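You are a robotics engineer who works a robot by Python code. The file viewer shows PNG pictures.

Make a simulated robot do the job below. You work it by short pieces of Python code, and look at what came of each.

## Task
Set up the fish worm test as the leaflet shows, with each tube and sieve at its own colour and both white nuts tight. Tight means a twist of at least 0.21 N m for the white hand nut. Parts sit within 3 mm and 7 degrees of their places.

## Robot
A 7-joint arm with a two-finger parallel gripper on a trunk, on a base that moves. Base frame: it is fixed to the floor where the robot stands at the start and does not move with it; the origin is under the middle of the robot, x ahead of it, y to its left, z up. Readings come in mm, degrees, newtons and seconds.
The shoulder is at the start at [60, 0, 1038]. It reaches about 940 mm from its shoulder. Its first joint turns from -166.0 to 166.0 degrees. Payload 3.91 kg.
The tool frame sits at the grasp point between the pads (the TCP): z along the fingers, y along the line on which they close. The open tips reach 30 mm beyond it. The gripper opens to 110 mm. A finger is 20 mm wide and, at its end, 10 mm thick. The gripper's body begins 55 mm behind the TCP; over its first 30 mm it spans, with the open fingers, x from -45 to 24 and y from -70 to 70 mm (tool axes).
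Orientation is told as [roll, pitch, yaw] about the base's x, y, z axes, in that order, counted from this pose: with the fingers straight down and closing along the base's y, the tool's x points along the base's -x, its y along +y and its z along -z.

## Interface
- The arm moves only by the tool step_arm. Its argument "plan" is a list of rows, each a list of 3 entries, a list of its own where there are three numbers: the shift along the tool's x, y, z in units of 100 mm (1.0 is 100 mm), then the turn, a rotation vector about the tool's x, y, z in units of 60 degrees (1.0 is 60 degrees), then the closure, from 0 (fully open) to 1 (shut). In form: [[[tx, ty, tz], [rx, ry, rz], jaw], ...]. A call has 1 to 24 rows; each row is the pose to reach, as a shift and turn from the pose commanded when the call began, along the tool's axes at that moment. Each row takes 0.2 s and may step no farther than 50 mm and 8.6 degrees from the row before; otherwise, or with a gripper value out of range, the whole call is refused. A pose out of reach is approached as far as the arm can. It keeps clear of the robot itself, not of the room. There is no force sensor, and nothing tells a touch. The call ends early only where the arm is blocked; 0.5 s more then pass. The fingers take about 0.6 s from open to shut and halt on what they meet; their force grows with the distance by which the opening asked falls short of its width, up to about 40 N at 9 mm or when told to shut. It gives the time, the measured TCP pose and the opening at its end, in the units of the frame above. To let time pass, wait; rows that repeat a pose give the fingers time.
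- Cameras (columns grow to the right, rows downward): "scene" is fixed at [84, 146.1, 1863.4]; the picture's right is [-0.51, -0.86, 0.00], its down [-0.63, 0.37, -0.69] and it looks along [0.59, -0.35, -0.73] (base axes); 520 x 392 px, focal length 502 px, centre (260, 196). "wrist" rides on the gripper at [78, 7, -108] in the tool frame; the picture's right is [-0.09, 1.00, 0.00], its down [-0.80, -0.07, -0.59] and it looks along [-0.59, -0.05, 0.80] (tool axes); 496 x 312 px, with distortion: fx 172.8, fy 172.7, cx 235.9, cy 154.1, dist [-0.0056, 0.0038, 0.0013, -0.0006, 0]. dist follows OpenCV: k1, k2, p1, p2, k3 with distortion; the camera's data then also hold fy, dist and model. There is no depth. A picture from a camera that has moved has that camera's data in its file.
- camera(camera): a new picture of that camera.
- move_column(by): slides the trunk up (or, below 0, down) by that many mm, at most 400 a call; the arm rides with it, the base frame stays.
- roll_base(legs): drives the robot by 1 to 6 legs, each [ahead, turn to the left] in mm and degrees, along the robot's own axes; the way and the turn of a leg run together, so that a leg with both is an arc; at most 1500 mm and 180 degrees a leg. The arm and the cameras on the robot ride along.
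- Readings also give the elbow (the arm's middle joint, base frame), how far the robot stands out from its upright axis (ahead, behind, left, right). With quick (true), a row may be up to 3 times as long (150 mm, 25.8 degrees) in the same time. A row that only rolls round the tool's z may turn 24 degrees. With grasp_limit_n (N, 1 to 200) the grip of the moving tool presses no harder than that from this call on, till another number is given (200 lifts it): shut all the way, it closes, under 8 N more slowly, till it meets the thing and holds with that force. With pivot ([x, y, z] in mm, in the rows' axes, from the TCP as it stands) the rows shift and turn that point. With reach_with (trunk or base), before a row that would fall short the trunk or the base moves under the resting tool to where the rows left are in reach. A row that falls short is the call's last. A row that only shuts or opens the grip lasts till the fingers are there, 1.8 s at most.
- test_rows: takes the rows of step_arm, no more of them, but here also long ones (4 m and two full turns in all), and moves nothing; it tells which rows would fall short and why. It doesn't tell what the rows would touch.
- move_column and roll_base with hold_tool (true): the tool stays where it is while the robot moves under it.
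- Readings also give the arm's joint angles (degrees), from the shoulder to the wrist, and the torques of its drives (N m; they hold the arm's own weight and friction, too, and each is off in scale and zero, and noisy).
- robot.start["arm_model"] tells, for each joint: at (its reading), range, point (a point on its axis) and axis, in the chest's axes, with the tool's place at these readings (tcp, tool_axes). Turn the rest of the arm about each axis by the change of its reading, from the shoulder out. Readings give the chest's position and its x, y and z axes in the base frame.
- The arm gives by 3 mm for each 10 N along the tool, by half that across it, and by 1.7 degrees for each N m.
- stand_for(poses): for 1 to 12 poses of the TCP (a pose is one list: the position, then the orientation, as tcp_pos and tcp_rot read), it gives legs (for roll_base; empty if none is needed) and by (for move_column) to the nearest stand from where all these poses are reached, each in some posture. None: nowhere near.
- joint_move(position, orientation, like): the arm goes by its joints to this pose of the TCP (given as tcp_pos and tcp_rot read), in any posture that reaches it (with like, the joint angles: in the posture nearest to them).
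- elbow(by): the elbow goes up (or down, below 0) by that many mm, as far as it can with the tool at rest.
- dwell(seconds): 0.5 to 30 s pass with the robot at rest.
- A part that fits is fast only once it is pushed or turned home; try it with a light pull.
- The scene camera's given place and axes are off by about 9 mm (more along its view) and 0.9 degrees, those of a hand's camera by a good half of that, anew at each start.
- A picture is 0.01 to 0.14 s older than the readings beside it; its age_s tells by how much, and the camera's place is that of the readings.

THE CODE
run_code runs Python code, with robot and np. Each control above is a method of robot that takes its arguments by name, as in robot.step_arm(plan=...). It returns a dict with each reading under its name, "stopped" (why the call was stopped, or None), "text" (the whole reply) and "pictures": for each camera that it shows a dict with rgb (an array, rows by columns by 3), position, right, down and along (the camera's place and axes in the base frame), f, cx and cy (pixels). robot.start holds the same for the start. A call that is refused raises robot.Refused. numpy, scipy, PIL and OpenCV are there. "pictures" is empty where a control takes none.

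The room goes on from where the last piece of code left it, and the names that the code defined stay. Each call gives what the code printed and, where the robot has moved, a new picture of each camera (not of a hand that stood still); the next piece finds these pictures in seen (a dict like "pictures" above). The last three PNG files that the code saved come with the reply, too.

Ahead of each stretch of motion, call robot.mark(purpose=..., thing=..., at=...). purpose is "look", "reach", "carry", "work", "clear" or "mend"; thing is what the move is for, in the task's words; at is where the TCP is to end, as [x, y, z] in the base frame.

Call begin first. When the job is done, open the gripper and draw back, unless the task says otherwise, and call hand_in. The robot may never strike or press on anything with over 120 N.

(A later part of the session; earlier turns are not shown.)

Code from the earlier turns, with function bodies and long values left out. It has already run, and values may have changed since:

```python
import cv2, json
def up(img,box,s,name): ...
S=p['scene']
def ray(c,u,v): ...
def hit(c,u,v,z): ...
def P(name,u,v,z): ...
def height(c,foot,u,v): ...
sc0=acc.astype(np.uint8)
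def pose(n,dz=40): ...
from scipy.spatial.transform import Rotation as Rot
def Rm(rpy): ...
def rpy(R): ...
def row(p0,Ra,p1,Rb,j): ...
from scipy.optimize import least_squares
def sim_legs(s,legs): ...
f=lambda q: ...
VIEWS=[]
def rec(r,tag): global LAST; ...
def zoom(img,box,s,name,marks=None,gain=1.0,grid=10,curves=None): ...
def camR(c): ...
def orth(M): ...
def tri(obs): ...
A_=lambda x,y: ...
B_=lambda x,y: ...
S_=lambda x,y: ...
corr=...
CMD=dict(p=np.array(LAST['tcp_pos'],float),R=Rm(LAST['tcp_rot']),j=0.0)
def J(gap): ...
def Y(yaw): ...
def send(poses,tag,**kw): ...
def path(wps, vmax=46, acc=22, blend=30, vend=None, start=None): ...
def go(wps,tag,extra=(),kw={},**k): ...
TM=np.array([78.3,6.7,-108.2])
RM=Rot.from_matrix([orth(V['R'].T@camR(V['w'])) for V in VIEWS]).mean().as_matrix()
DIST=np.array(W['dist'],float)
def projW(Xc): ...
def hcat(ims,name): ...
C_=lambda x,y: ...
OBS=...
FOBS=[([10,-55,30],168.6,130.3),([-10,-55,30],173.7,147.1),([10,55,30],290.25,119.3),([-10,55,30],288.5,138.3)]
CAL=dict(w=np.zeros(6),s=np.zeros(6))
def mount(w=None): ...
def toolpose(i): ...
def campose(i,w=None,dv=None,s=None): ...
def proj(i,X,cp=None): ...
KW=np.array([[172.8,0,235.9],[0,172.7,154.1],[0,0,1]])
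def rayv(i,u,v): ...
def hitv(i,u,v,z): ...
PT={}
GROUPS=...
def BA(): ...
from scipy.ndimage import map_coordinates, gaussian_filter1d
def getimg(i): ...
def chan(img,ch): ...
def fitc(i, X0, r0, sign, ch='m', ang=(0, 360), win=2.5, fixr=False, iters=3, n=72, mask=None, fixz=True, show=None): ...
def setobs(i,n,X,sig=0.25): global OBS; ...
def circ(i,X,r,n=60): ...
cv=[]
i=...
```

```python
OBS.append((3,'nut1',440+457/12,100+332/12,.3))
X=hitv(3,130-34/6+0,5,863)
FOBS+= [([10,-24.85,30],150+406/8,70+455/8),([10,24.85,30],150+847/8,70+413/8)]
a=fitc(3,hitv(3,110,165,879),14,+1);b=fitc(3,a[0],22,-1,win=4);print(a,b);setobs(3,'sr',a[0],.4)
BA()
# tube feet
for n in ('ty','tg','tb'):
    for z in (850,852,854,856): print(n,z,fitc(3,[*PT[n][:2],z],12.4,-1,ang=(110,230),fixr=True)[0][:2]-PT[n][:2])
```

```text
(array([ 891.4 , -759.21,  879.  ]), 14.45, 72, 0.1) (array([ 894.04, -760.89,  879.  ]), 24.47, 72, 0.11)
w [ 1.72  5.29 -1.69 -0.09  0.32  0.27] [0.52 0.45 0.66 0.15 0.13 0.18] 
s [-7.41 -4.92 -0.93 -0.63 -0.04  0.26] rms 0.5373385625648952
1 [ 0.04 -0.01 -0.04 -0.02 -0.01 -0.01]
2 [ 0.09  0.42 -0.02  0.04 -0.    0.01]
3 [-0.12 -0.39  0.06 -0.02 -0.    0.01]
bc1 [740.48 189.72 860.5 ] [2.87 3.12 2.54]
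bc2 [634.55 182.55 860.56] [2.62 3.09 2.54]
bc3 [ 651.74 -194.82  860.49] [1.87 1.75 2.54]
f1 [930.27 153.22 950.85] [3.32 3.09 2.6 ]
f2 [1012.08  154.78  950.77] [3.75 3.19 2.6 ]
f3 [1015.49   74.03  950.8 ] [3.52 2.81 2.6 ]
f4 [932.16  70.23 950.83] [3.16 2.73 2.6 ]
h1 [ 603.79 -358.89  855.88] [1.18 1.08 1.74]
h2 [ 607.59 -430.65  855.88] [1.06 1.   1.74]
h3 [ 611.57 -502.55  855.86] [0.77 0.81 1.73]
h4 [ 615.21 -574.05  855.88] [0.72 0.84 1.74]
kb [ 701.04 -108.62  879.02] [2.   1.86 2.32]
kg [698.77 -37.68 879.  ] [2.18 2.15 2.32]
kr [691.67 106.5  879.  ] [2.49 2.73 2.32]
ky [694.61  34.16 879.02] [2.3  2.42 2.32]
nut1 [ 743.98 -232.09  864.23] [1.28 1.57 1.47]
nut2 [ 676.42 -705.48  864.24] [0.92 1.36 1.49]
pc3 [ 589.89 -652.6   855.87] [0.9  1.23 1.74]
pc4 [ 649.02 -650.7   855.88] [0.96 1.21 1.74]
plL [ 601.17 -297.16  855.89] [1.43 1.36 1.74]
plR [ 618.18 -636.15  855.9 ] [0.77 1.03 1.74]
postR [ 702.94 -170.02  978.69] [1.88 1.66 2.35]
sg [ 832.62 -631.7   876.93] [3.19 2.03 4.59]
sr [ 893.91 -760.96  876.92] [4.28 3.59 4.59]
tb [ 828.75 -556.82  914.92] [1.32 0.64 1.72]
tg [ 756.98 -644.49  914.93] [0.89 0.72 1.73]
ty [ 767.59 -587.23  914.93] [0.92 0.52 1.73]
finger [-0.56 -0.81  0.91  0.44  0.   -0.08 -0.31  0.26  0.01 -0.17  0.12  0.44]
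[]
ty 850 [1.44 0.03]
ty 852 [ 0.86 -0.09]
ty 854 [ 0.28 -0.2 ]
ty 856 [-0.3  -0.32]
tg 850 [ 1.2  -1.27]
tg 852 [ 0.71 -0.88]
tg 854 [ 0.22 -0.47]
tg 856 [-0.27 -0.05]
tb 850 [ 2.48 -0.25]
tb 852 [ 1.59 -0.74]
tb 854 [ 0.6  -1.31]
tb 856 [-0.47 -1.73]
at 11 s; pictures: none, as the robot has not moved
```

```python
def sync():
    p_,R=toolpose(len(VIEWS)-1);CMD['p'],CMD['R']=p_.copy(),R
def hold(j,n=1): return [(CMD['p'].copy(),CMD['R'],j)]*n
sync()
T=np.array([767.9,-587.0,917])
r=go([(T,Y(15),J(44))],'grasp ty',extra=[(T,Y(15),1.0)],kw=dict(grasp_limit_n=30),vmax=30)
i=len(VIEWS)-1
zoom(VIEWS[i]['w']['rgb'],(160,70,300,195),8,'a.png',gain=1.2,curves=[circ(i,PT['ty'],12.5)])
```

```text
4 grasp ty t 12.2 [767.8, -591.7, 945.0] [1.9, 0.2, 15.4] gap 40.1 stop stopped in row 4: the arm was blocked; the commanded pose is now the measured one
   err [-0.1 -4.7 28. ] rot [1.78 0.69 0.4 ] tq [-0.84, -27.63, -2.49, -4.95, -0.11, -0.39, 0.07] q [37.3, 44.9, -26.3, 97.9, 27.0, 45.5, -88.6] trunk [-582.0, 28.0]
clock: 12.2
tcp_pos: [767.8, -591.7, 945.0]
tcp_rot: [1.9, 0.2, 15.4]
finger_gap: 40.1
joint angles: [37.3, 44.9, -26.3, 97.9, 27.0, 45.5, -88.6]
joint torques: [-0.84, -27.63, -2.49, -4.95, -0.11, -0.39, 0.07]
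elbow: [677.7, -347.5, 1380.4]
joints allow a turn about the tool's z of: [290.0, -150.0]
trunk travel left (down, up): [-582.0, 28.0]
robot x, y, heading: [381.7, -174.7, 3.5]
stands out: [407.0, 253.0, 258.0, 501.0]
chest position: [382.3, -176.6, 1135.9]
chest axes: [[0.9979, 0.0648, 0.0002], [-0.0648, 0.9979, 0.0], [-0.0002, 0.0, 1.0]]
stopped in row 4: the arm was blocked; the commanded pose is now the measured one
at 12 s; pictures: scene, wrist, a.png
```

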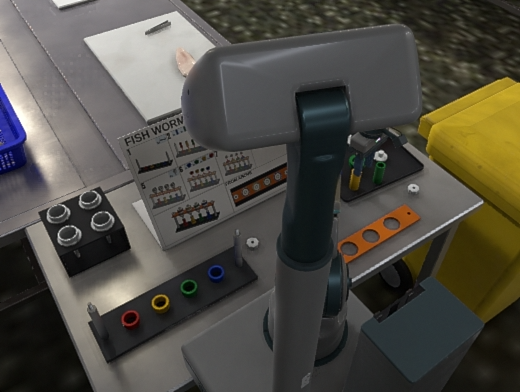

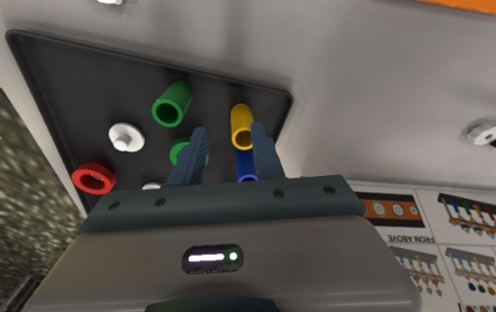

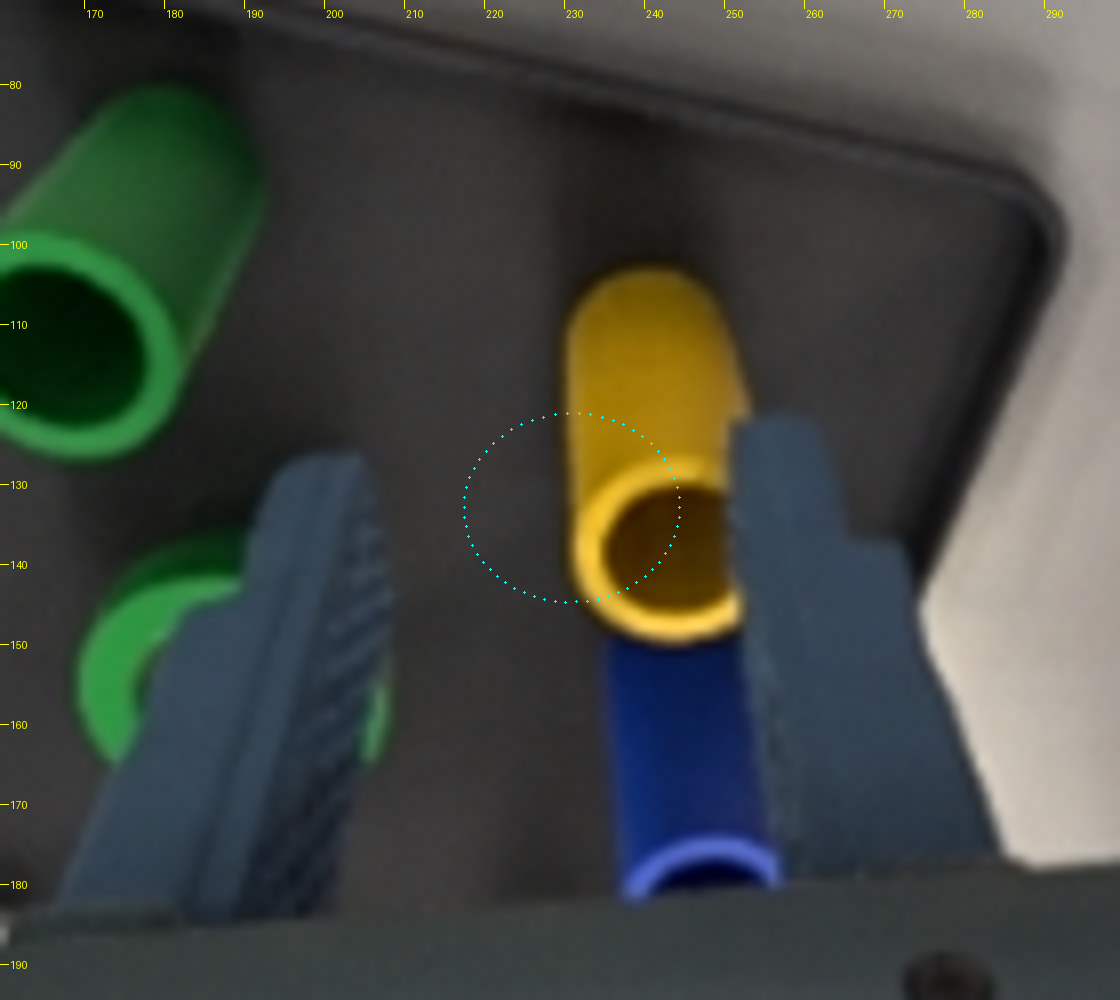

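```python
print(fitc(4,hitv(4,244.5,139,915),9.2,+1,ang=(170,370)),fitc(4,hitv(4,241,112,854.5),12.4,-1,ang=(120,250),fixr=True))
sync();CMD['j']=J(40)
robot.mark(purpose='mend',thing='yellow tube',at=[770,-580,957])
p_=CMD['p'].copy()
r=send([(p_+[0,0,6],CMD['R'],J(40)),(p_+[0,1,12],CMD['R'],J(40)),(p_+[2,10,13],Y(15),J(48))],'off rim')
i=len(VIEWS)-1
zoom(VIEWS[i]['w']['rgb'],(160,70,300,195),8,'a.png',gain=1.2,curves=[circ(i,PT['ty'],12.5)])
```

```text
(array([ 770.83, -573.78,  915.  ]), 9.11, 40, 0.1) (array([ 770.97, -573.78,  854.5 ]), 12.4, 26, 0.08)
5 off rim t 13.4 [769.8, -581.3, 958.7] [-0.7, -0.4, 15.2] gap 47.6 stop None
   err [-0.51 -1.21  0.79] rot [-0.57 -0.57  0.2 ] tq [-0.51, -28.95, -2.5, -6.07, -0.11, 0.06, 0.01] q [35.4, 41.8, -26.9, 101.4, 26.6, 42.4, -87.5] trunk [-582.0, 28.0]
at 13 s; pictures: scene, wrist, a.png
```

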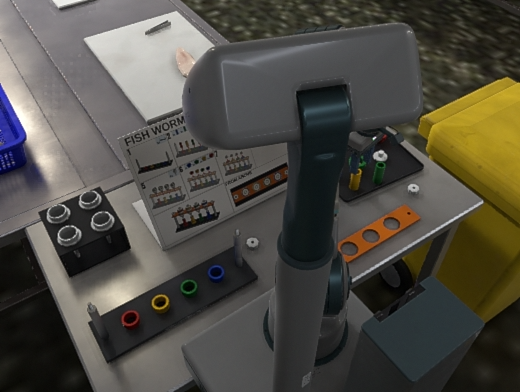

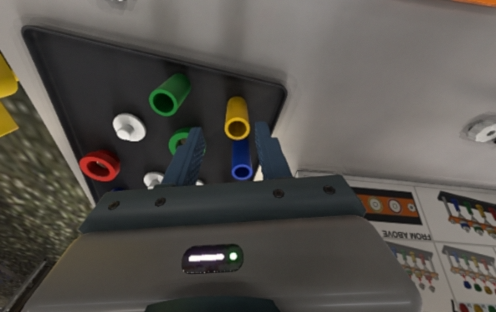

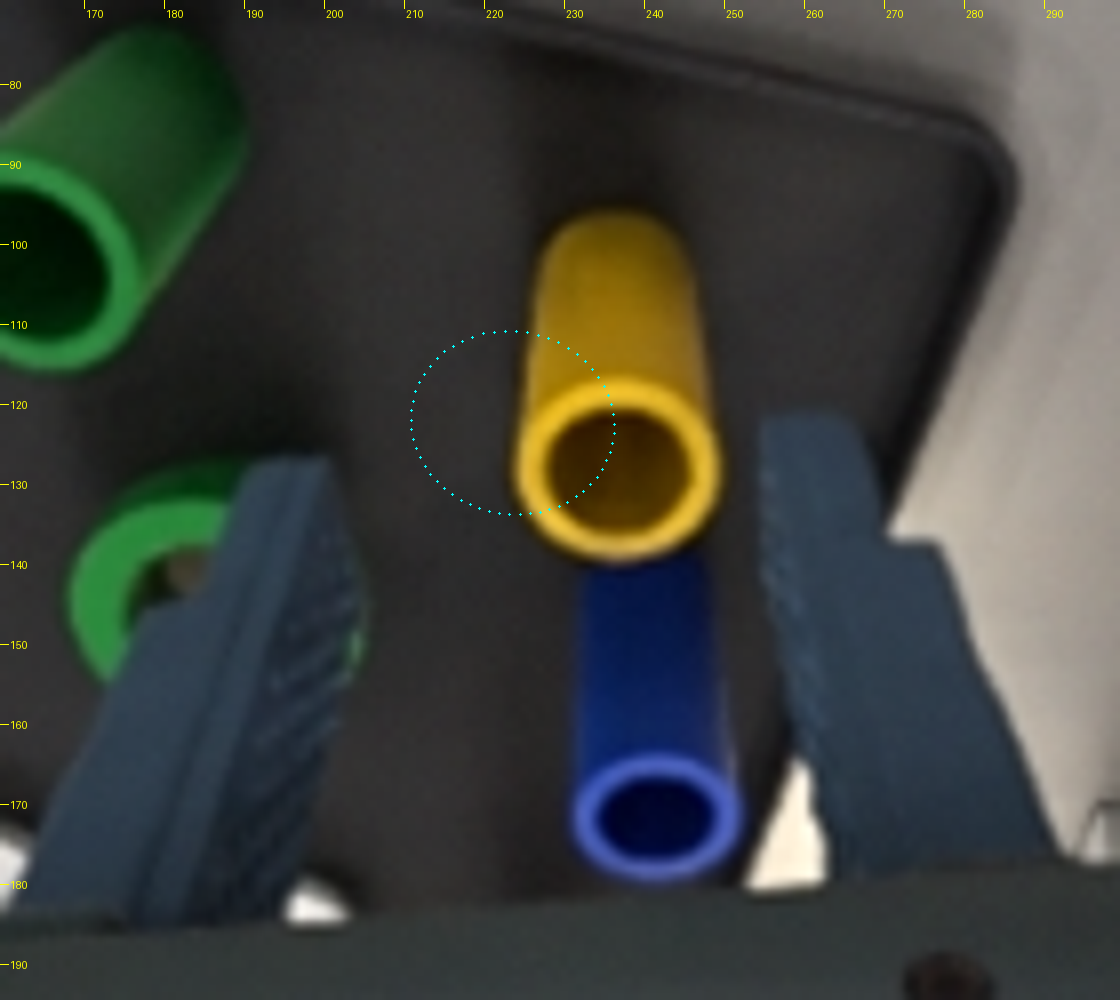

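```python
def tubetop(i,X0,z=915):
    X0=np.array([X0[0],X0[1],z],float)
    a=fitc(i,X0,9.2,+1);b=fitc(i,a[0],12.7,-1,win=1.5);print(a,b);return (a[0]+b[0])/2
X=tubetop(5,[770.9,-573.8])
for n in ('tg','tb'): setobs(5,n,tubetop(5,PT[n]))
sync()
T=np.array([X[0],X[1],917])
robot.mark(purpose='reach',thing='yellow tube',at=T.tolist())
r=go([(T+[0,0,32],Y(15),J(48)),(T,Y(15),J(48))],'grasp ty',extra=[(T,Y(15),J(48))]*2+[(T,Y(15),1.0)],kw=dict(grasp_limit_n=30),vmax=25,blend=6)
i=len(VIEWS)-1
zoom(VIEWS[i]['w']['rgb'],(160,70,300,195),8,'a.png',gain=1.2,curves=[circ(i,X,12.5)])
```

```text
(array([ 771.55, -573.35,  915.  ]), 9.14, 72, 0.07) (array([ 771.56, -573.3 ,  915.  ]), 12.68, 72, 0.07)
(array([ 757.11, -644.7 ,  915.  ]), 9.18, 72, 0.05) (array([ 757.18, -644.64,  915.  ]), 12.63, 72, 0.06)
(array([ 828.94, -556.92,  915.  ]), 8.77, 72, 0.07) (array([ 829.1 , -556.77,  915.  ]), 12.84, 72, 0.08)
6 grasp ty t 15.4 [771.0, -572.4, 915.7] [-0.1, 0.3, 14.6] gap 24.4 stop None
   err [-0.55  0.93 -1.3 ] rot [-0.17  0.26 -0.4 ] tq [-0.46, -31.13, -2.13, -5.08, -0.04, -0.06, -0.03] q [36.2, 46.0, -24.4, 102.0, 28.3, 38.2, -87.5] trunk [-582.0, 28.0]
at 15 s; pictures: scene, wrist, a.png
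```

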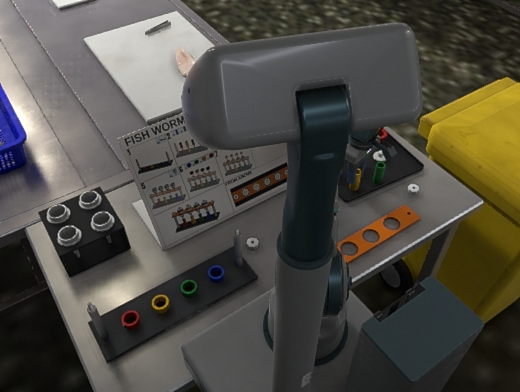

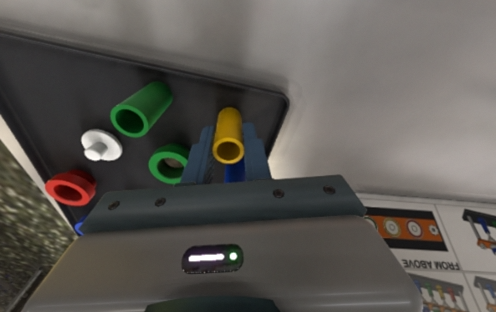

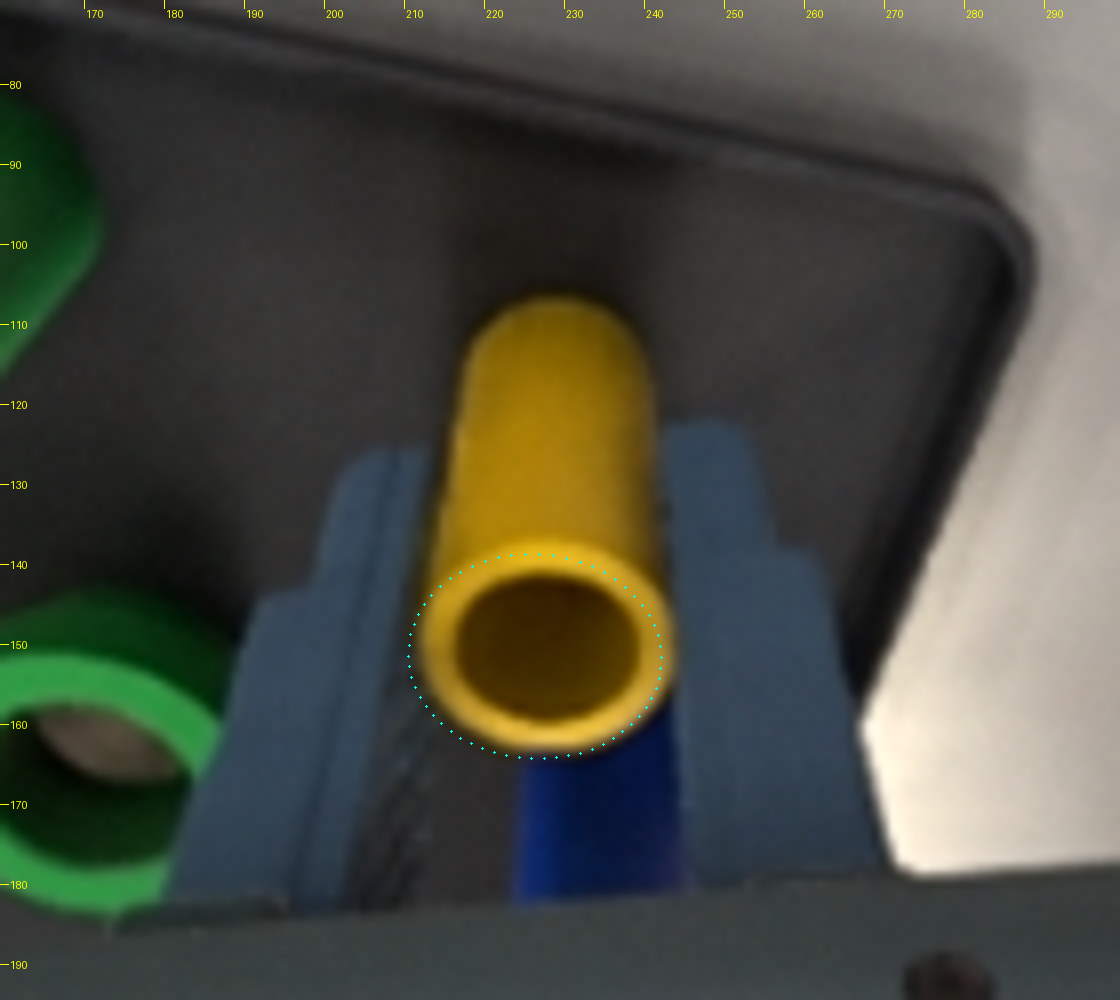

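```python
setobs(6,'tg',tubetop(6,PT['tg']))
for i in (4,5,6):
    a=fitc(i,PT['sr'],14.4,+1,win=3);print(a);setobs(i,'sr',a[0],.4)
for i in (1,2,6):
    a=fitc(i,PT['sg'],14.4,+1,win=3,ang=(0,360) if i<6 else (130,400));print(a);setobs(i,'sg',a[0],.4)
setobs(4,'tg',tubetop(4,PT['tg']))
import io,contextlib
def BAq(show=()):
    b=io.StringIO()
    with contextlib.redirect_stdout(b): BA()
    L=b.getvalue().splitlines()
    for l in L:
        k=l.split(' ')[0]
        if k in('w','s','finger') or k in show or k.startswith('[') or k==str(len(VIEWS)-1): print(l)
BAq(('tg','tb','sg','sr','ky','kr','h1'))
def tp(i):
    campose(i);p_,R=VIEWS[i]['tp'];dv=VIEWS[i].get('dv',np.zeros(6))
    return p_+dv[:3],Rot.from_rotvec(dv[3:],degrees=True).as_matrix()@R
def intool(i,X): p_,R=tp(i);return R.T@(np.array(X)-p_)
top=tubetop(6,hitv(6,228.5,150.5,915));bot=fitc(6,[top[0],top[1],854.5],12.4,-1,ang=(120,260),fixr=True)
print(bot,intool(6,top),intool(6,bot[0]))
```

```text
(array([ 755.97, -643.9 ,  915.  ]), 9.19, 72, 0.06) (array([ 756.03, -643.91,  915.  ]), 12.51, 72, 0.07)
(array([ 894.66, -761.11,  876.92]), 15.45, 72, 0.1)
(array([ 895.75, -761.89,  876.92]), 15.4, 72, 0.12)
(array([ 894.96, -761.78,  876.92]), 15.42, 72, 0.12)
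(array([ 832.74, -631.47,  876.93]), 14.68, 72, 0.12)
(array([ 832.33, -631.29,  876.93]), 15.27, 72, 0.13)
(array([ 831.86, -630.54,  876.93]), 15.72, 54, 0.2)
(array([ 756.62, -644.19,  915.  ]), 9.11, 72, 0.05) (array([ 756.68, -644.16,  915.  ]), 12.54, 72, 0.06)
w [ 1.57  5.13 -1.83 -0.01  0.37  0.26] [0.47 0.38 0.65 0.11 0.11 0.17] 
s [-8.24 -4.05 -0.64 -0.62 -0.04  0.23] rms 0.5170737750350556
6 [ 0.34 -0.08  0.2  -0.    0.    0.  ]
h1 [ 603.41 -358.59  855.58] [1.08 0.98 1.65]
kr [691.06 107.23 878.75] [2.37 2.48 2.2 ]
ky [694.05  34.82 878.78] [2.2  2.19 2.2 ]
sg [ 830.8  -630.07  878.85] [1.66 0.79 2.01]
sr [ 892.38 -759.26  878.86] [2.15 1.74 2.01]
tb [ 829.03 -556.59  914.28] [1.09 0.45 1.29]
tg [ 757.06 -644.6   914.27] [0.72 0.54 1.29]
finger [-0.55 -0.84  0.89  0.43 -0.01 -0.06 -0.33  0.28  0.03 -0.19  0.13  0.44]
[]
(array([ 770.5 , -572.43,  915.  ]), 9.16, 72, 0.05) (array([ 770.54, -572.45,  915.  ]), 12.55, 72, 0.07)
(array([ 770.34, -572.84,  854.5 ]), 12.4, 28, 0.05) [ 1.07 -0.07  0.98] [ 1.06 -0.31 61.48]
at 15 s; pictures: none, as the robot has not moved
```

```python
HELD=np.array([1.0,-0.1,62.0])
sync()
robot.mark(purpose='carry',thing='yellow tube',at=[695,35,922])
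p_=CMD['p'].copy()
r=go([(p_+[0,0,45],),([768,-440,1010],Y(8)),([765,-170,1015],Y(3)),([735,-50,1005],Y(3))],'carry ty',blend=40)
i=len(VIEWS)-1
zoom(VIEWS[i]['w']['rgb'],(60,0,420,190),4,'a.png',gain=1.3,marks=[proj(i,X)[0]-.5 for X in PT.values()],grid=20)
```

```text
7 carry ty t 18.9 [732.7, -51.9, 1004.3] [0.1, -0.1, 3.2] gap 24.4 stop None
   err [-2.3 -1.9 -0.7] rot [ 0.11 -0.09  0.2 ] tq [-0.55, -15.61, -0.56, -4.6, -0.02, 0.0, 0.0] q [-46.0, 13.5, -29.4, 140.0, 14.0, 28.8, 5.5] trunk [-582.0, 28.0]
at 19 s; pictures: scene, wrist, a.png
```

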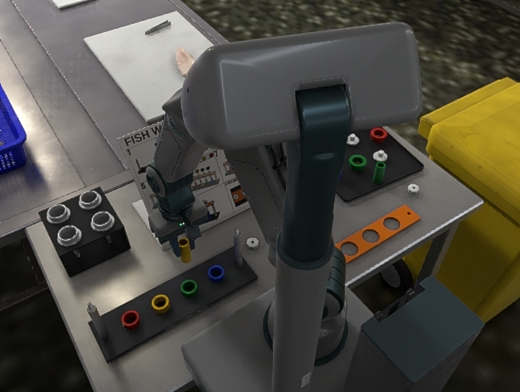

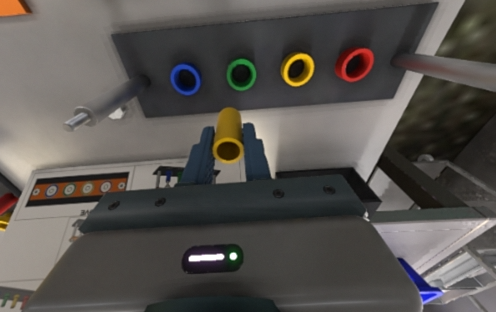

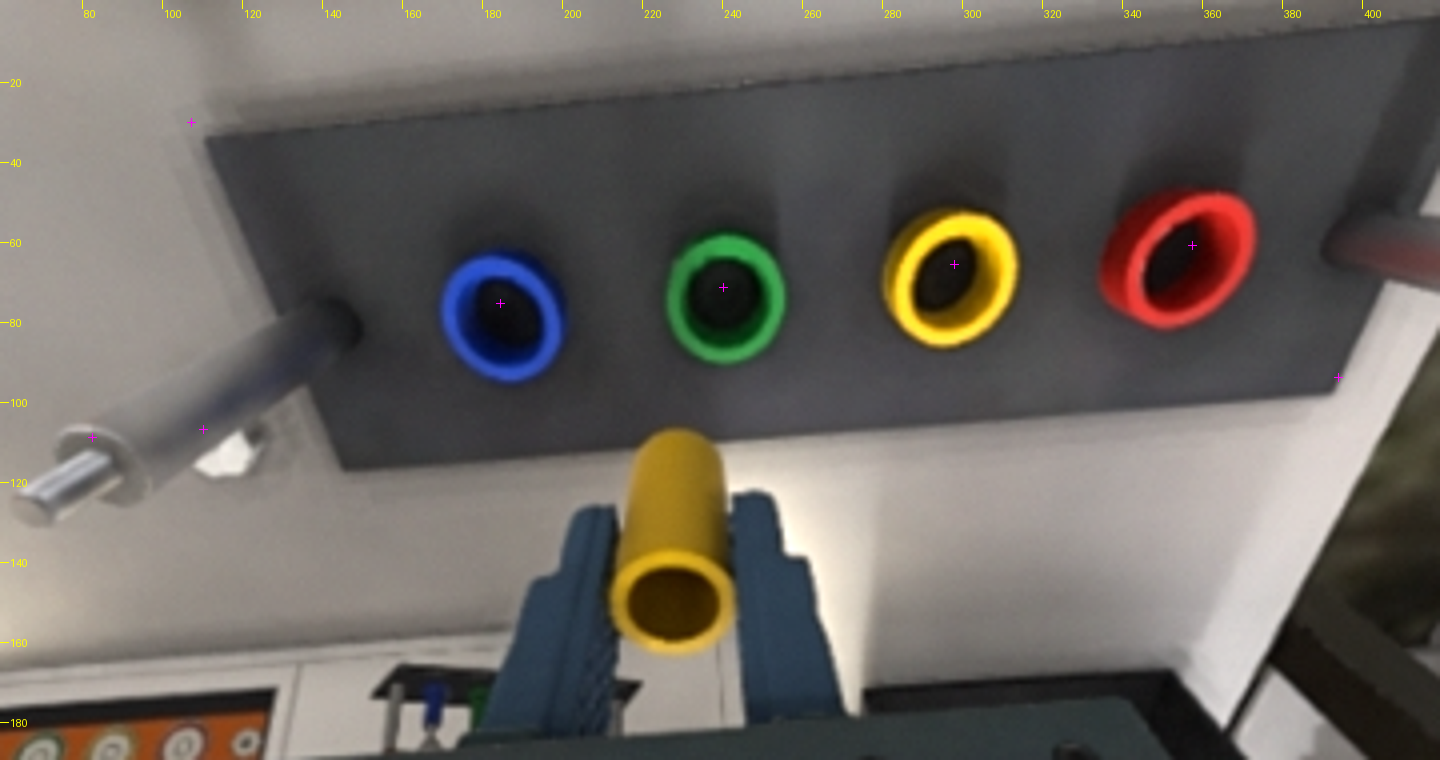

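```python
D_=lambda x,y:(60+x/4,y/4)
cv=[]
for n,(u,v) in {'kb':(499,317),'kg':(726,298),'ky':(957,278),'kr':(1193,259)}.items():
    X=hitv(7,*D_(u,v),879)
    a=fitc(7,X,13.5,+1,show=cv);b=fitc(7,a[0],18,-1,show=cv);print(n,a,b);setobs(7,n,(a[0]+b[0])/2)
    for i in (1,'S'):
        a=fitc(i,PT[n],13,+1,win=4);b=fitc(i,a[0],19,-1,win=3);print('  ',i,a,b);setobs(i,n,(a[0]+b[0])/2,.35)
OBS+=[(7,'bc3',*D_(204,138),.5),(7,'bc1',*D_(1335,392),.7),(7,'postR',*D_(103,464),.7)]
BAq(('kb','kg','ky','kr','bc1','bc3','postR','tg','nut1','h1'))
zoom(VIEWS[7]['w']['rgb'],(160,35,385,110),6,'a.png',gain=1.3,curves=cv)
zoom(VIEWS[7]['w']['rgb'],(55,65,160,140),10,'b.png',gain=1.3,curves=[circ(7,PT['postR'],9)])
```

```text
kb (array([ 706.44, -108.95,  879.  ]), 13.8, 72, 0.12) (array([ 706.17, -108.62,  879.  ]), 18.77, 72, 0.07)
   1 (array([ 702.6 , -107.86,  878.77]), 12.3, 72, 0.22) (array([ 702.36, -107.77,  878.77]), 19.73, 72, 0.19)
   S (array([ 701.7 , -108.46,  878.77]), 13.26, 72, 0.23) (array([ 701.69, -108.48,  878.77]), 19.07, 72, 0.17)
kg (array([703.4 , -36.46, 879.  ]), 13.79, 72, 0.12) (array([702.74, -36.41, 879.  ]), 18.73, 72, 0.09)
   1 (array([699.51, -35.61, 878.76]), 12.69, 72, 0.27) (array([699.35, -35.72, 878.76]), 19.35, 72, 0.23)
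   S (array([698.72, -36.68, 878.76]), 13.31, 72, 0.24) (array([698.34, -36.6 , 878.76]), 18.83, 72, 0.19)
ky (array([699.92,  35.97, 879.  ]), 13.77, 72, 0.11) (array([699.43,  35.85, 879.  ]), 18.83, 72, 0.08)
   1 (array([695.69,  35.61, 878.78]), 12.65, 72, 0.19) (array([695.73,  36.09, 878.78]), 19.45, 72, 0.18)
   S (array([695.45,  35.52, 878.78]), 13.33, 72, 0.22) (array([695.15,  35.32, 878.78]), 18.98, 72, 0.21)
kr (array([696.34, 108.14, 879.  ]), 13.83, 72, 0.13) (array([696.13, 107.96, 879.  ]), 18.79, 72, 0.09)
   1 (array([692.67, 106.74, 878.75]), 11.95, 72, 0.2) (array([692.56, 107.2 , 878.75]), 19.97, 72, 0.25)
   S (array([691.79, 107.44, 878.75]), 13.35, 72, 0.21) (array([691.63, 107.47, 878.75]), 19.03, 72, 0.18)
w [ 1.85  5.36 -1.73 -0.12  0.25  0.58] [0.46 0.34 0.65 0.1  0.09 0.09] 
s [-3.8  -2.22  3.31 -0.74  0.1   0.58] rms 0.5337102537830766
7 [-0.26  0.05 -0.02 -0.    0.01 -0.  ]
bc1 [746.08 191.94 860.52] [1.18 1.38 1.48]
bc3 [ 654.25 -191.95  860.47] [0.75 1.05 1.48]
h1 [ 605.1  -357.87  855.72] [0.82 0.75 1.26]
kb [ 705.57 -108.16  879.63] [0.67 0.59 1.2 ]
kg [702.82 -36.05 879.63] [0.69 0.57 1.2 ]
kr [696.96 108.19 879.6 ] [0.78 0.91 1.2 ]
ky [699.9   36.14 879.62] [0.73 0.7  1.21]
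nut1 [ 745.71 -231.49  864.75] [0.77 1.05 1.15]
postR [ 706.51 -169.34  979.01] [0.75 0.74 1.07]
tg [ 756.46 -644.47  914.65] [0.65 0.52 1.2 ]
finger [-0.47 -0.41  1.08  0.77 -0.07 -0.35 -0.26 -0.02  0.03  0.05  0.07  0.35]
[(1, 'bc3', array([2.78, 1.8 ])), ('S', 'bc2', array([-0.19,  2.07]))]
at 19 s; pictures: a.png, b.png
```

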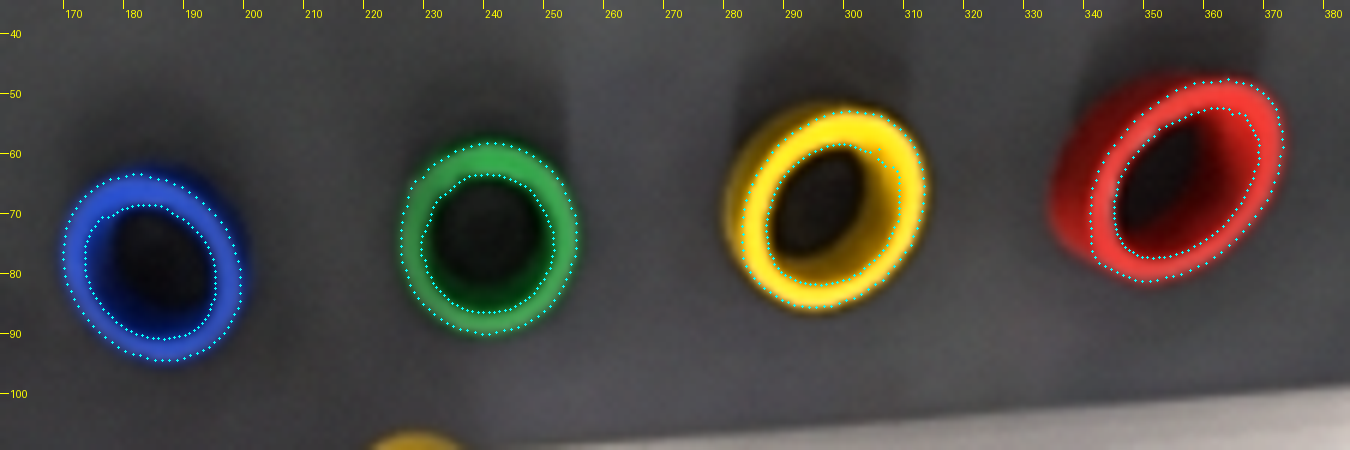

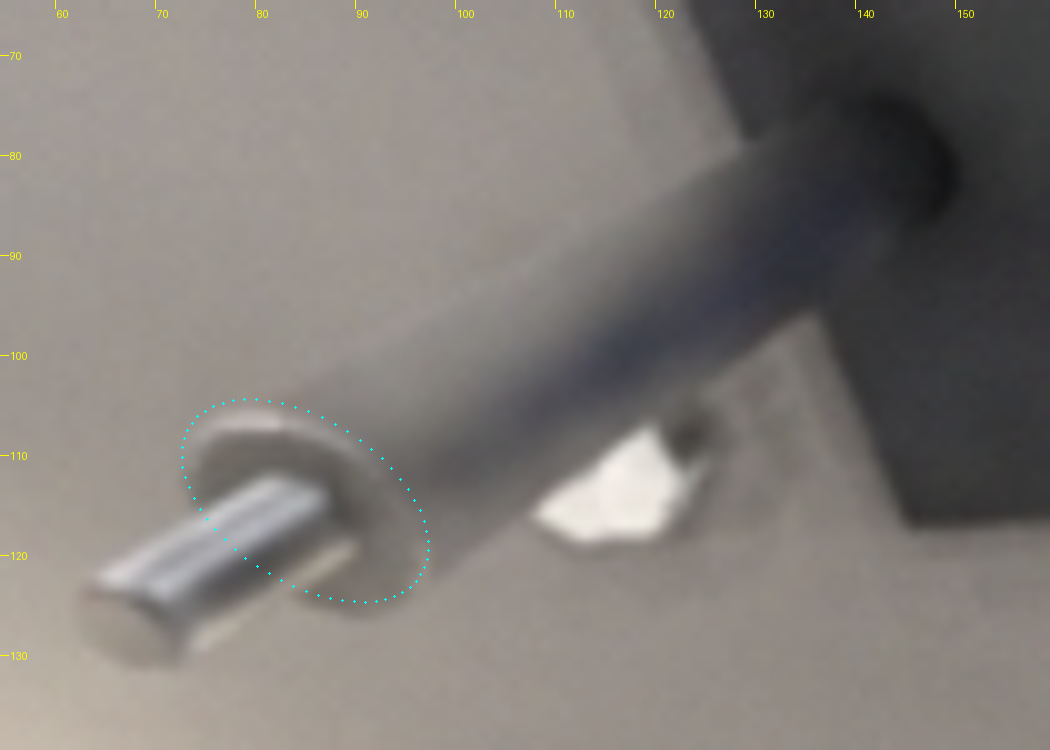

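```python
def tcp_for(X,R,held): return np.array(X,float)-R@held
sync()
R=Y(3);T=tcp_for(PT['ky']+[0,0,16],R,HELD)
r=go([(T+[2,-6,18],R),(T,R)],'hover ky',blend=20)
i=len(VIEWS)-1
def socket(i,n,ang=(0,360),cv=None):
    a=fitc(i,PT[n],13.9,+1,ang=ang,show=cv,win=2);b=fitc(i,a[0],18.7,-1,ang=ang,show=cv,win=1.5);print(n,a,b);return (a[0]+b[0])/2
cv=[]
for n in ('kg','kr','kb'): setobs(i,n,socket(i,n,cv=cv))
zoom(VIEWS[i]['w']['rgb'],(130,60,330,190),7,'a.png',gain=1.3,curves=cv+[circ(i,PT['ky'],13.9),circ(i,PT['ky'],18.7)])
```

```text
8 hover ky t 20.3 [700.5, 36.3, 957.9] [0.1, -0.1, 3.2] gap 24.4 stop None
   err [-0.4   0.01  0.28] rot [ 0.11 -0.09  0.2 ] tq [-0.43, -19.51, -0.85, -3.78, -0.03, -0.04, -0.03] q [-55.6, 22.7, -22.7, 138.0, 23.2, 22.4, 13.5] trunk [-582.0, 28.0]
kg (array([702.94, -36.32, 879.63]), 13.9, 72, 0.1) (array([702.49, -36.26, 879.63]), 18.71, 72, 0.08)
kr (array([697.05, 107.94, 879.6 ]), 13.82, 72, 0.07) (array([696.75, 107.98, 879.6 ]), 18.74, 72, 0.06)
kb (array([ 705.48, -108.45,  879.63]), 14.06, 72, 0.08) (array([ 705.49, -108.45,  879.63]), 18.75, 72, 0.08)
at 20 s; pictures: scene, wrist, a.png
```

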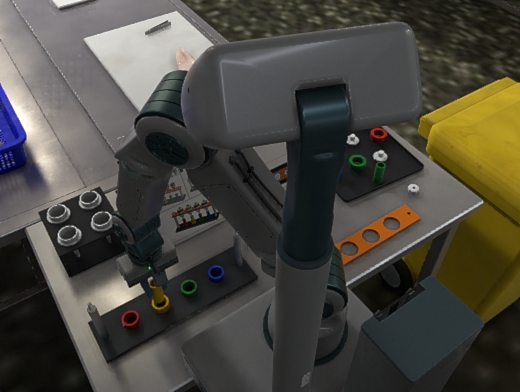

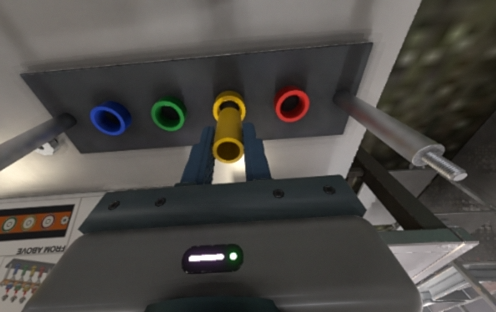

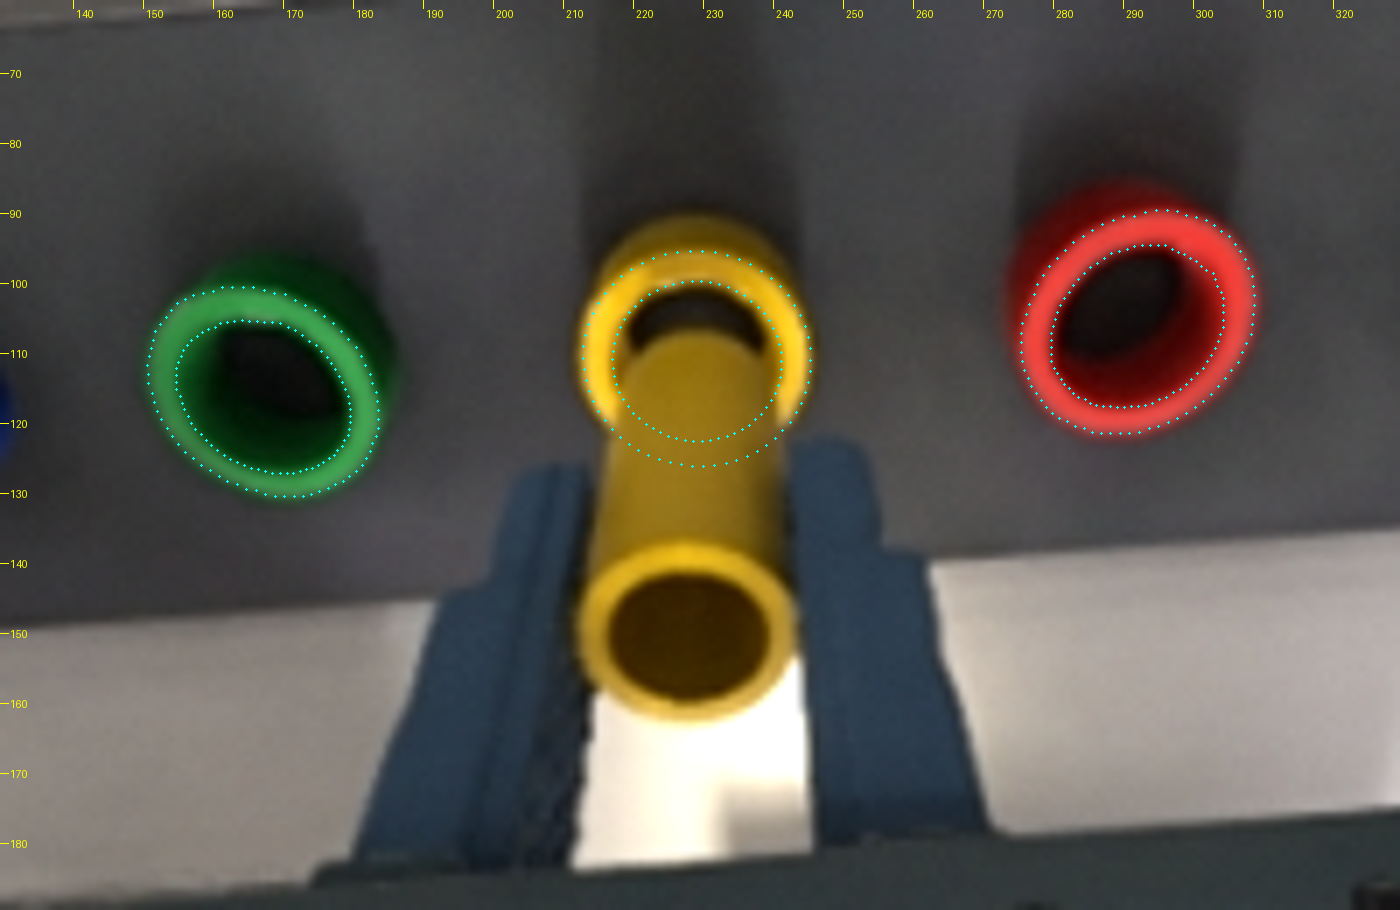

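```python
setobs(8,'ky',socket(8,'ky',ang=(90,280)),.35)
BAq(('kb','kg','ky','kr','postR'))
def sync():
    p_,R=tp(len(VIEWS)-1);CMD['p'],CMD['R']=p_.copy(),R
sync()
T=tcp_for([*PT['ky'][:2],858.5],R,HELD);print(T,CMD['p'])
r=go([(T+[0,0,26],R),(T,R)],'insert ty',vmax=9,acc=6,blend=4)
i=len(VIEWS)-1
zoom(VIEWS[i]['w']['rgb'],(130,60,330,190),7,'a.png',gain=1.3,curves=[circ(i,PT[n],q) for n in('ky','kg','kr') for q in(13.9,18.7)])
zoom(VIEWS[8]['w']['rgb'],(325,80,480,195),9,'b.png',gain=1.3)
```

```text
ky (array([700.51,  35.73, 879.62]), 13.93, 38, 0.13) (array([699.75,  35.78, 879.62]), 18.81, 38, 0.08)
w [ 1.86  5.37 -1.73 -0.12  0.25  0.57] [0.45 0.32 0.64 0.1  0.08 0.08] 
s [-3.59 -2.3   2.99 -0.74  0.11  0.58] rms 0.5220555792947841
8 [ 0.02  0.08 -0.01  0.   -0.    0.  ]
kb [ 705.47 -108.24  879.81] [0.57 0.54 0.95]
kg [702.71 -36.16 879.81] [0.57 0.43 0.95]
kr [696.86 107.97 879.78] [0.61 0.58 0.96]
ky [699.88  35.94 879.82] [0.59 0.47 0.96]
postR [ 706.47 -169.39  979.07] [0.72 0.72 1.05]
finger [-0.47 -0.42  1.08  0.77 -0.07 -0.35 -0.27 -0.01  0.03  0.05  0.07  0.36]
[(1, 'bc3', array([2.81, 1.82])), ('S', 'bc2', array([-0.19,  2.09]))]
[700.87  36.09 920.5 ] [700.86  36.79 958.51]
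9 insert ty t 21.7 [701.6, 35.9, 925.4] [0.4, -0.1, 2.6] gap 24.4 stop None
   err [ 0.73 -0.19  4.9 ] rot [ 0.4  -0.08 -0.4 ] tq [0.09, -14.57, -1.22, -1.7, -0.22, -0.27, -0.02] q [-49.3, 27.9, -16.1, 138.2, 28.3, 16.5, 8.8] trunk [-582.0, 28.0]
at 22 s; pictures: scene, wrist, a.png, b.png
```

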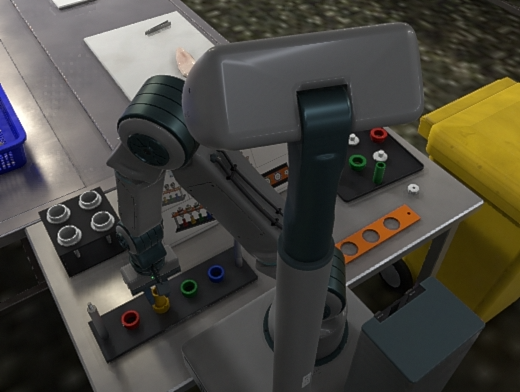

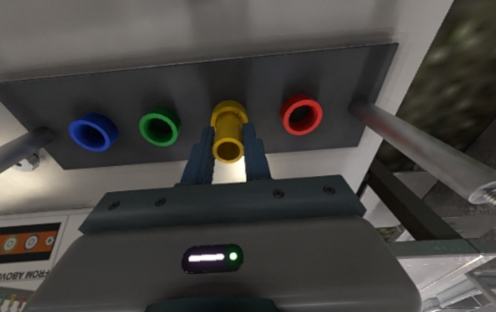

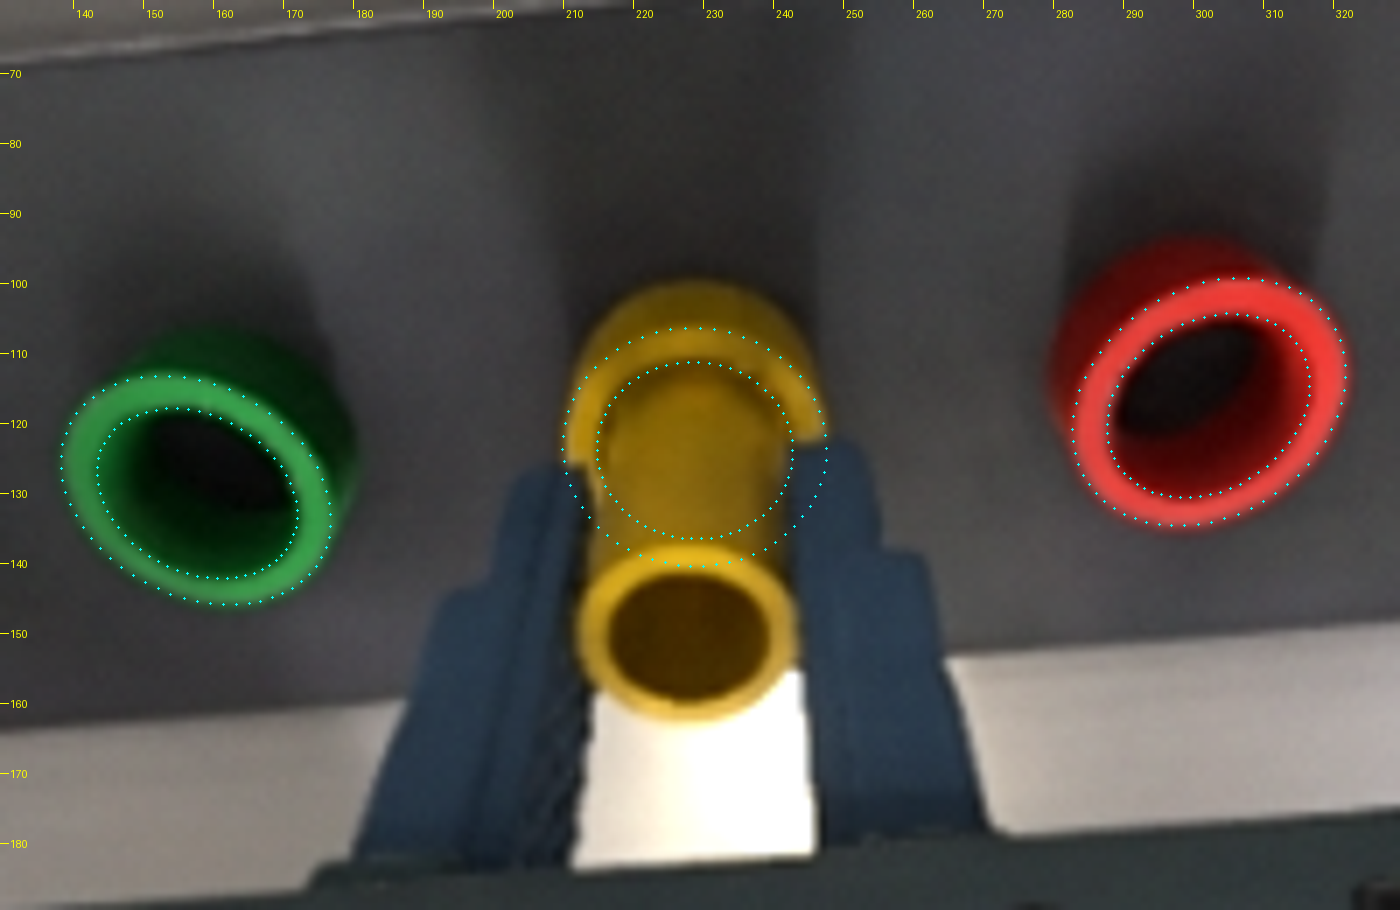

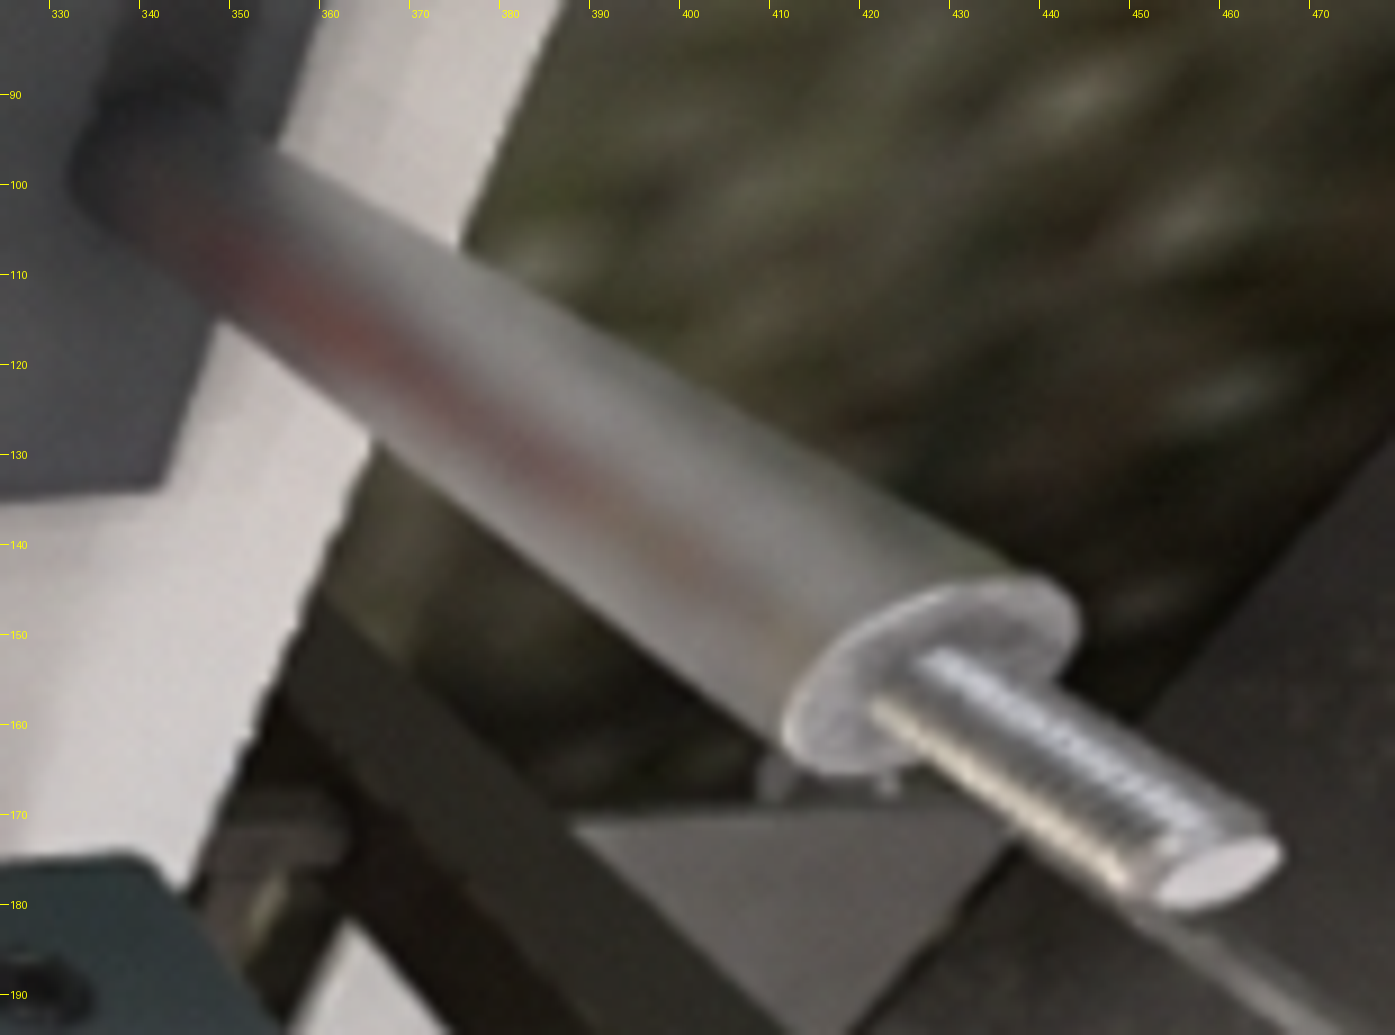

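```python
for n in ('kg','kr','kb'): setobs(9,n,socket(9,n))
E_=lambda x,y:(325+x/9,80+y/9)
OBS+=[(8,'postL',*E_(931,675),.4),(8,'studL',*E_(1219,873),.4),('S','postL',20+358/5,170+691/5,.7),('S','studL',20+347/5,170+669/5,.8),
      (7,'studR',55+128/10,65+628/10,.5),('S','studR',20+1087/5,170+301/5,.8)]
GROUPS+=[['postL','postR'],['studL','studR']]
BAq(('kb','kg','ky','kr','postR','postL','studL','studR','tg'))
cv=[]
for z in (858,860,862,864):
    print(z,'outer foot',fitc(9,[*PT['kr'][:2],z],18.6,-1,ch='R',ang=(180,280),fixr=True,show=cv)[0][:2]-PT['kr'][:2],
      'floor',fitc(9,[*PT['kr'][:2],z],13.7,+1,ch='R',ang=(0,120),fixr=True,show=cv)[0][:2]-PT['kr'][:2])
zoom(VIEWS[9]['w']['rgb'],(270,85,330,145),14,'a.png',gain=1.8,curves=[circ(9,[*PT['kr'][:2],862],q) for q in (13.7,18.6)])
print(tp(9)[0],tp(6)[0])
```

```text
kg (array([702.72, -35.95, 879.81]), 14.11, 72, 0.08) (array([702.44, -35.8 , 879.81]), 18.65, 72, 0.06)
kr (array([697.17, 108.15, 879.78]), 13.96, 72, 0.11) (array([696.84, 108.07, 879.78]), 18.65, 72, 0.06)
kb (array([ 705.41, -107.83,  879.81]), 14.1, 72, 0.08) (array([ 705.38, -107.84,  879.81]), 18.67, 72, 0.05)
w [ 1.86  5.39 -1.74 -0.12  0.24  0.58] [0.45 0.31 0.64 0.1  0.08 0.07] 
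s [-3.78 -1.95  3.07 -0.73  0.11  0.57] rms 0.5193157403769686
9 [-0.04 -0.08  0.07 -0.01  0.    0.01]
kb [ 705.49 -108.21  879.65] [0.53 0.51 0.86]
kg [702.72 -36.11 879.64] [0.52 0.38 0.87]
kr [696.99 108.1  879.63] [0.55 0.48 0.88]
ky [699.95  36.02 879.66] [0.55 0.42 0.88]
postL [693.36 169.9  978.93] [0.85 1.09 0.95]
postR [ 706.46 -169.41  978.94] [0.7  0.69 0.94]
studL [694.01 170.24 998.73] [1.07 1.54 1.11]
studR [ 707.29 -169.65  998.7 ] [0.8  1.18 1.14]
tg [ 756.44 -644.46  914.7 ] [0.64 0.52 1.18]
finger [-0.47 -0.4   1.09  0.78 -0.07 -0.36 -0.26 -0.02  0.03  0.05  0.07  0.35]
[(1, 'bc3', array([2.78, 1.74])), ('S', 'bc2', array([-0.2 ,  2.01]))]
858 outer foot [1.29 1.22] floor [1.13 1.14]
860 outer foot [0.58 0.65] floor [0.19 0.25]
862 outer foot [-0.13  0.08] floor [-0.8  -0.63]
864 outer foot [-0.84 -0.48] floor [-1.68 -1.47]
[701.47  35.93 925.16] [ 771.69 -572.18  916.07]
at 22 s; pictures: a.png
```

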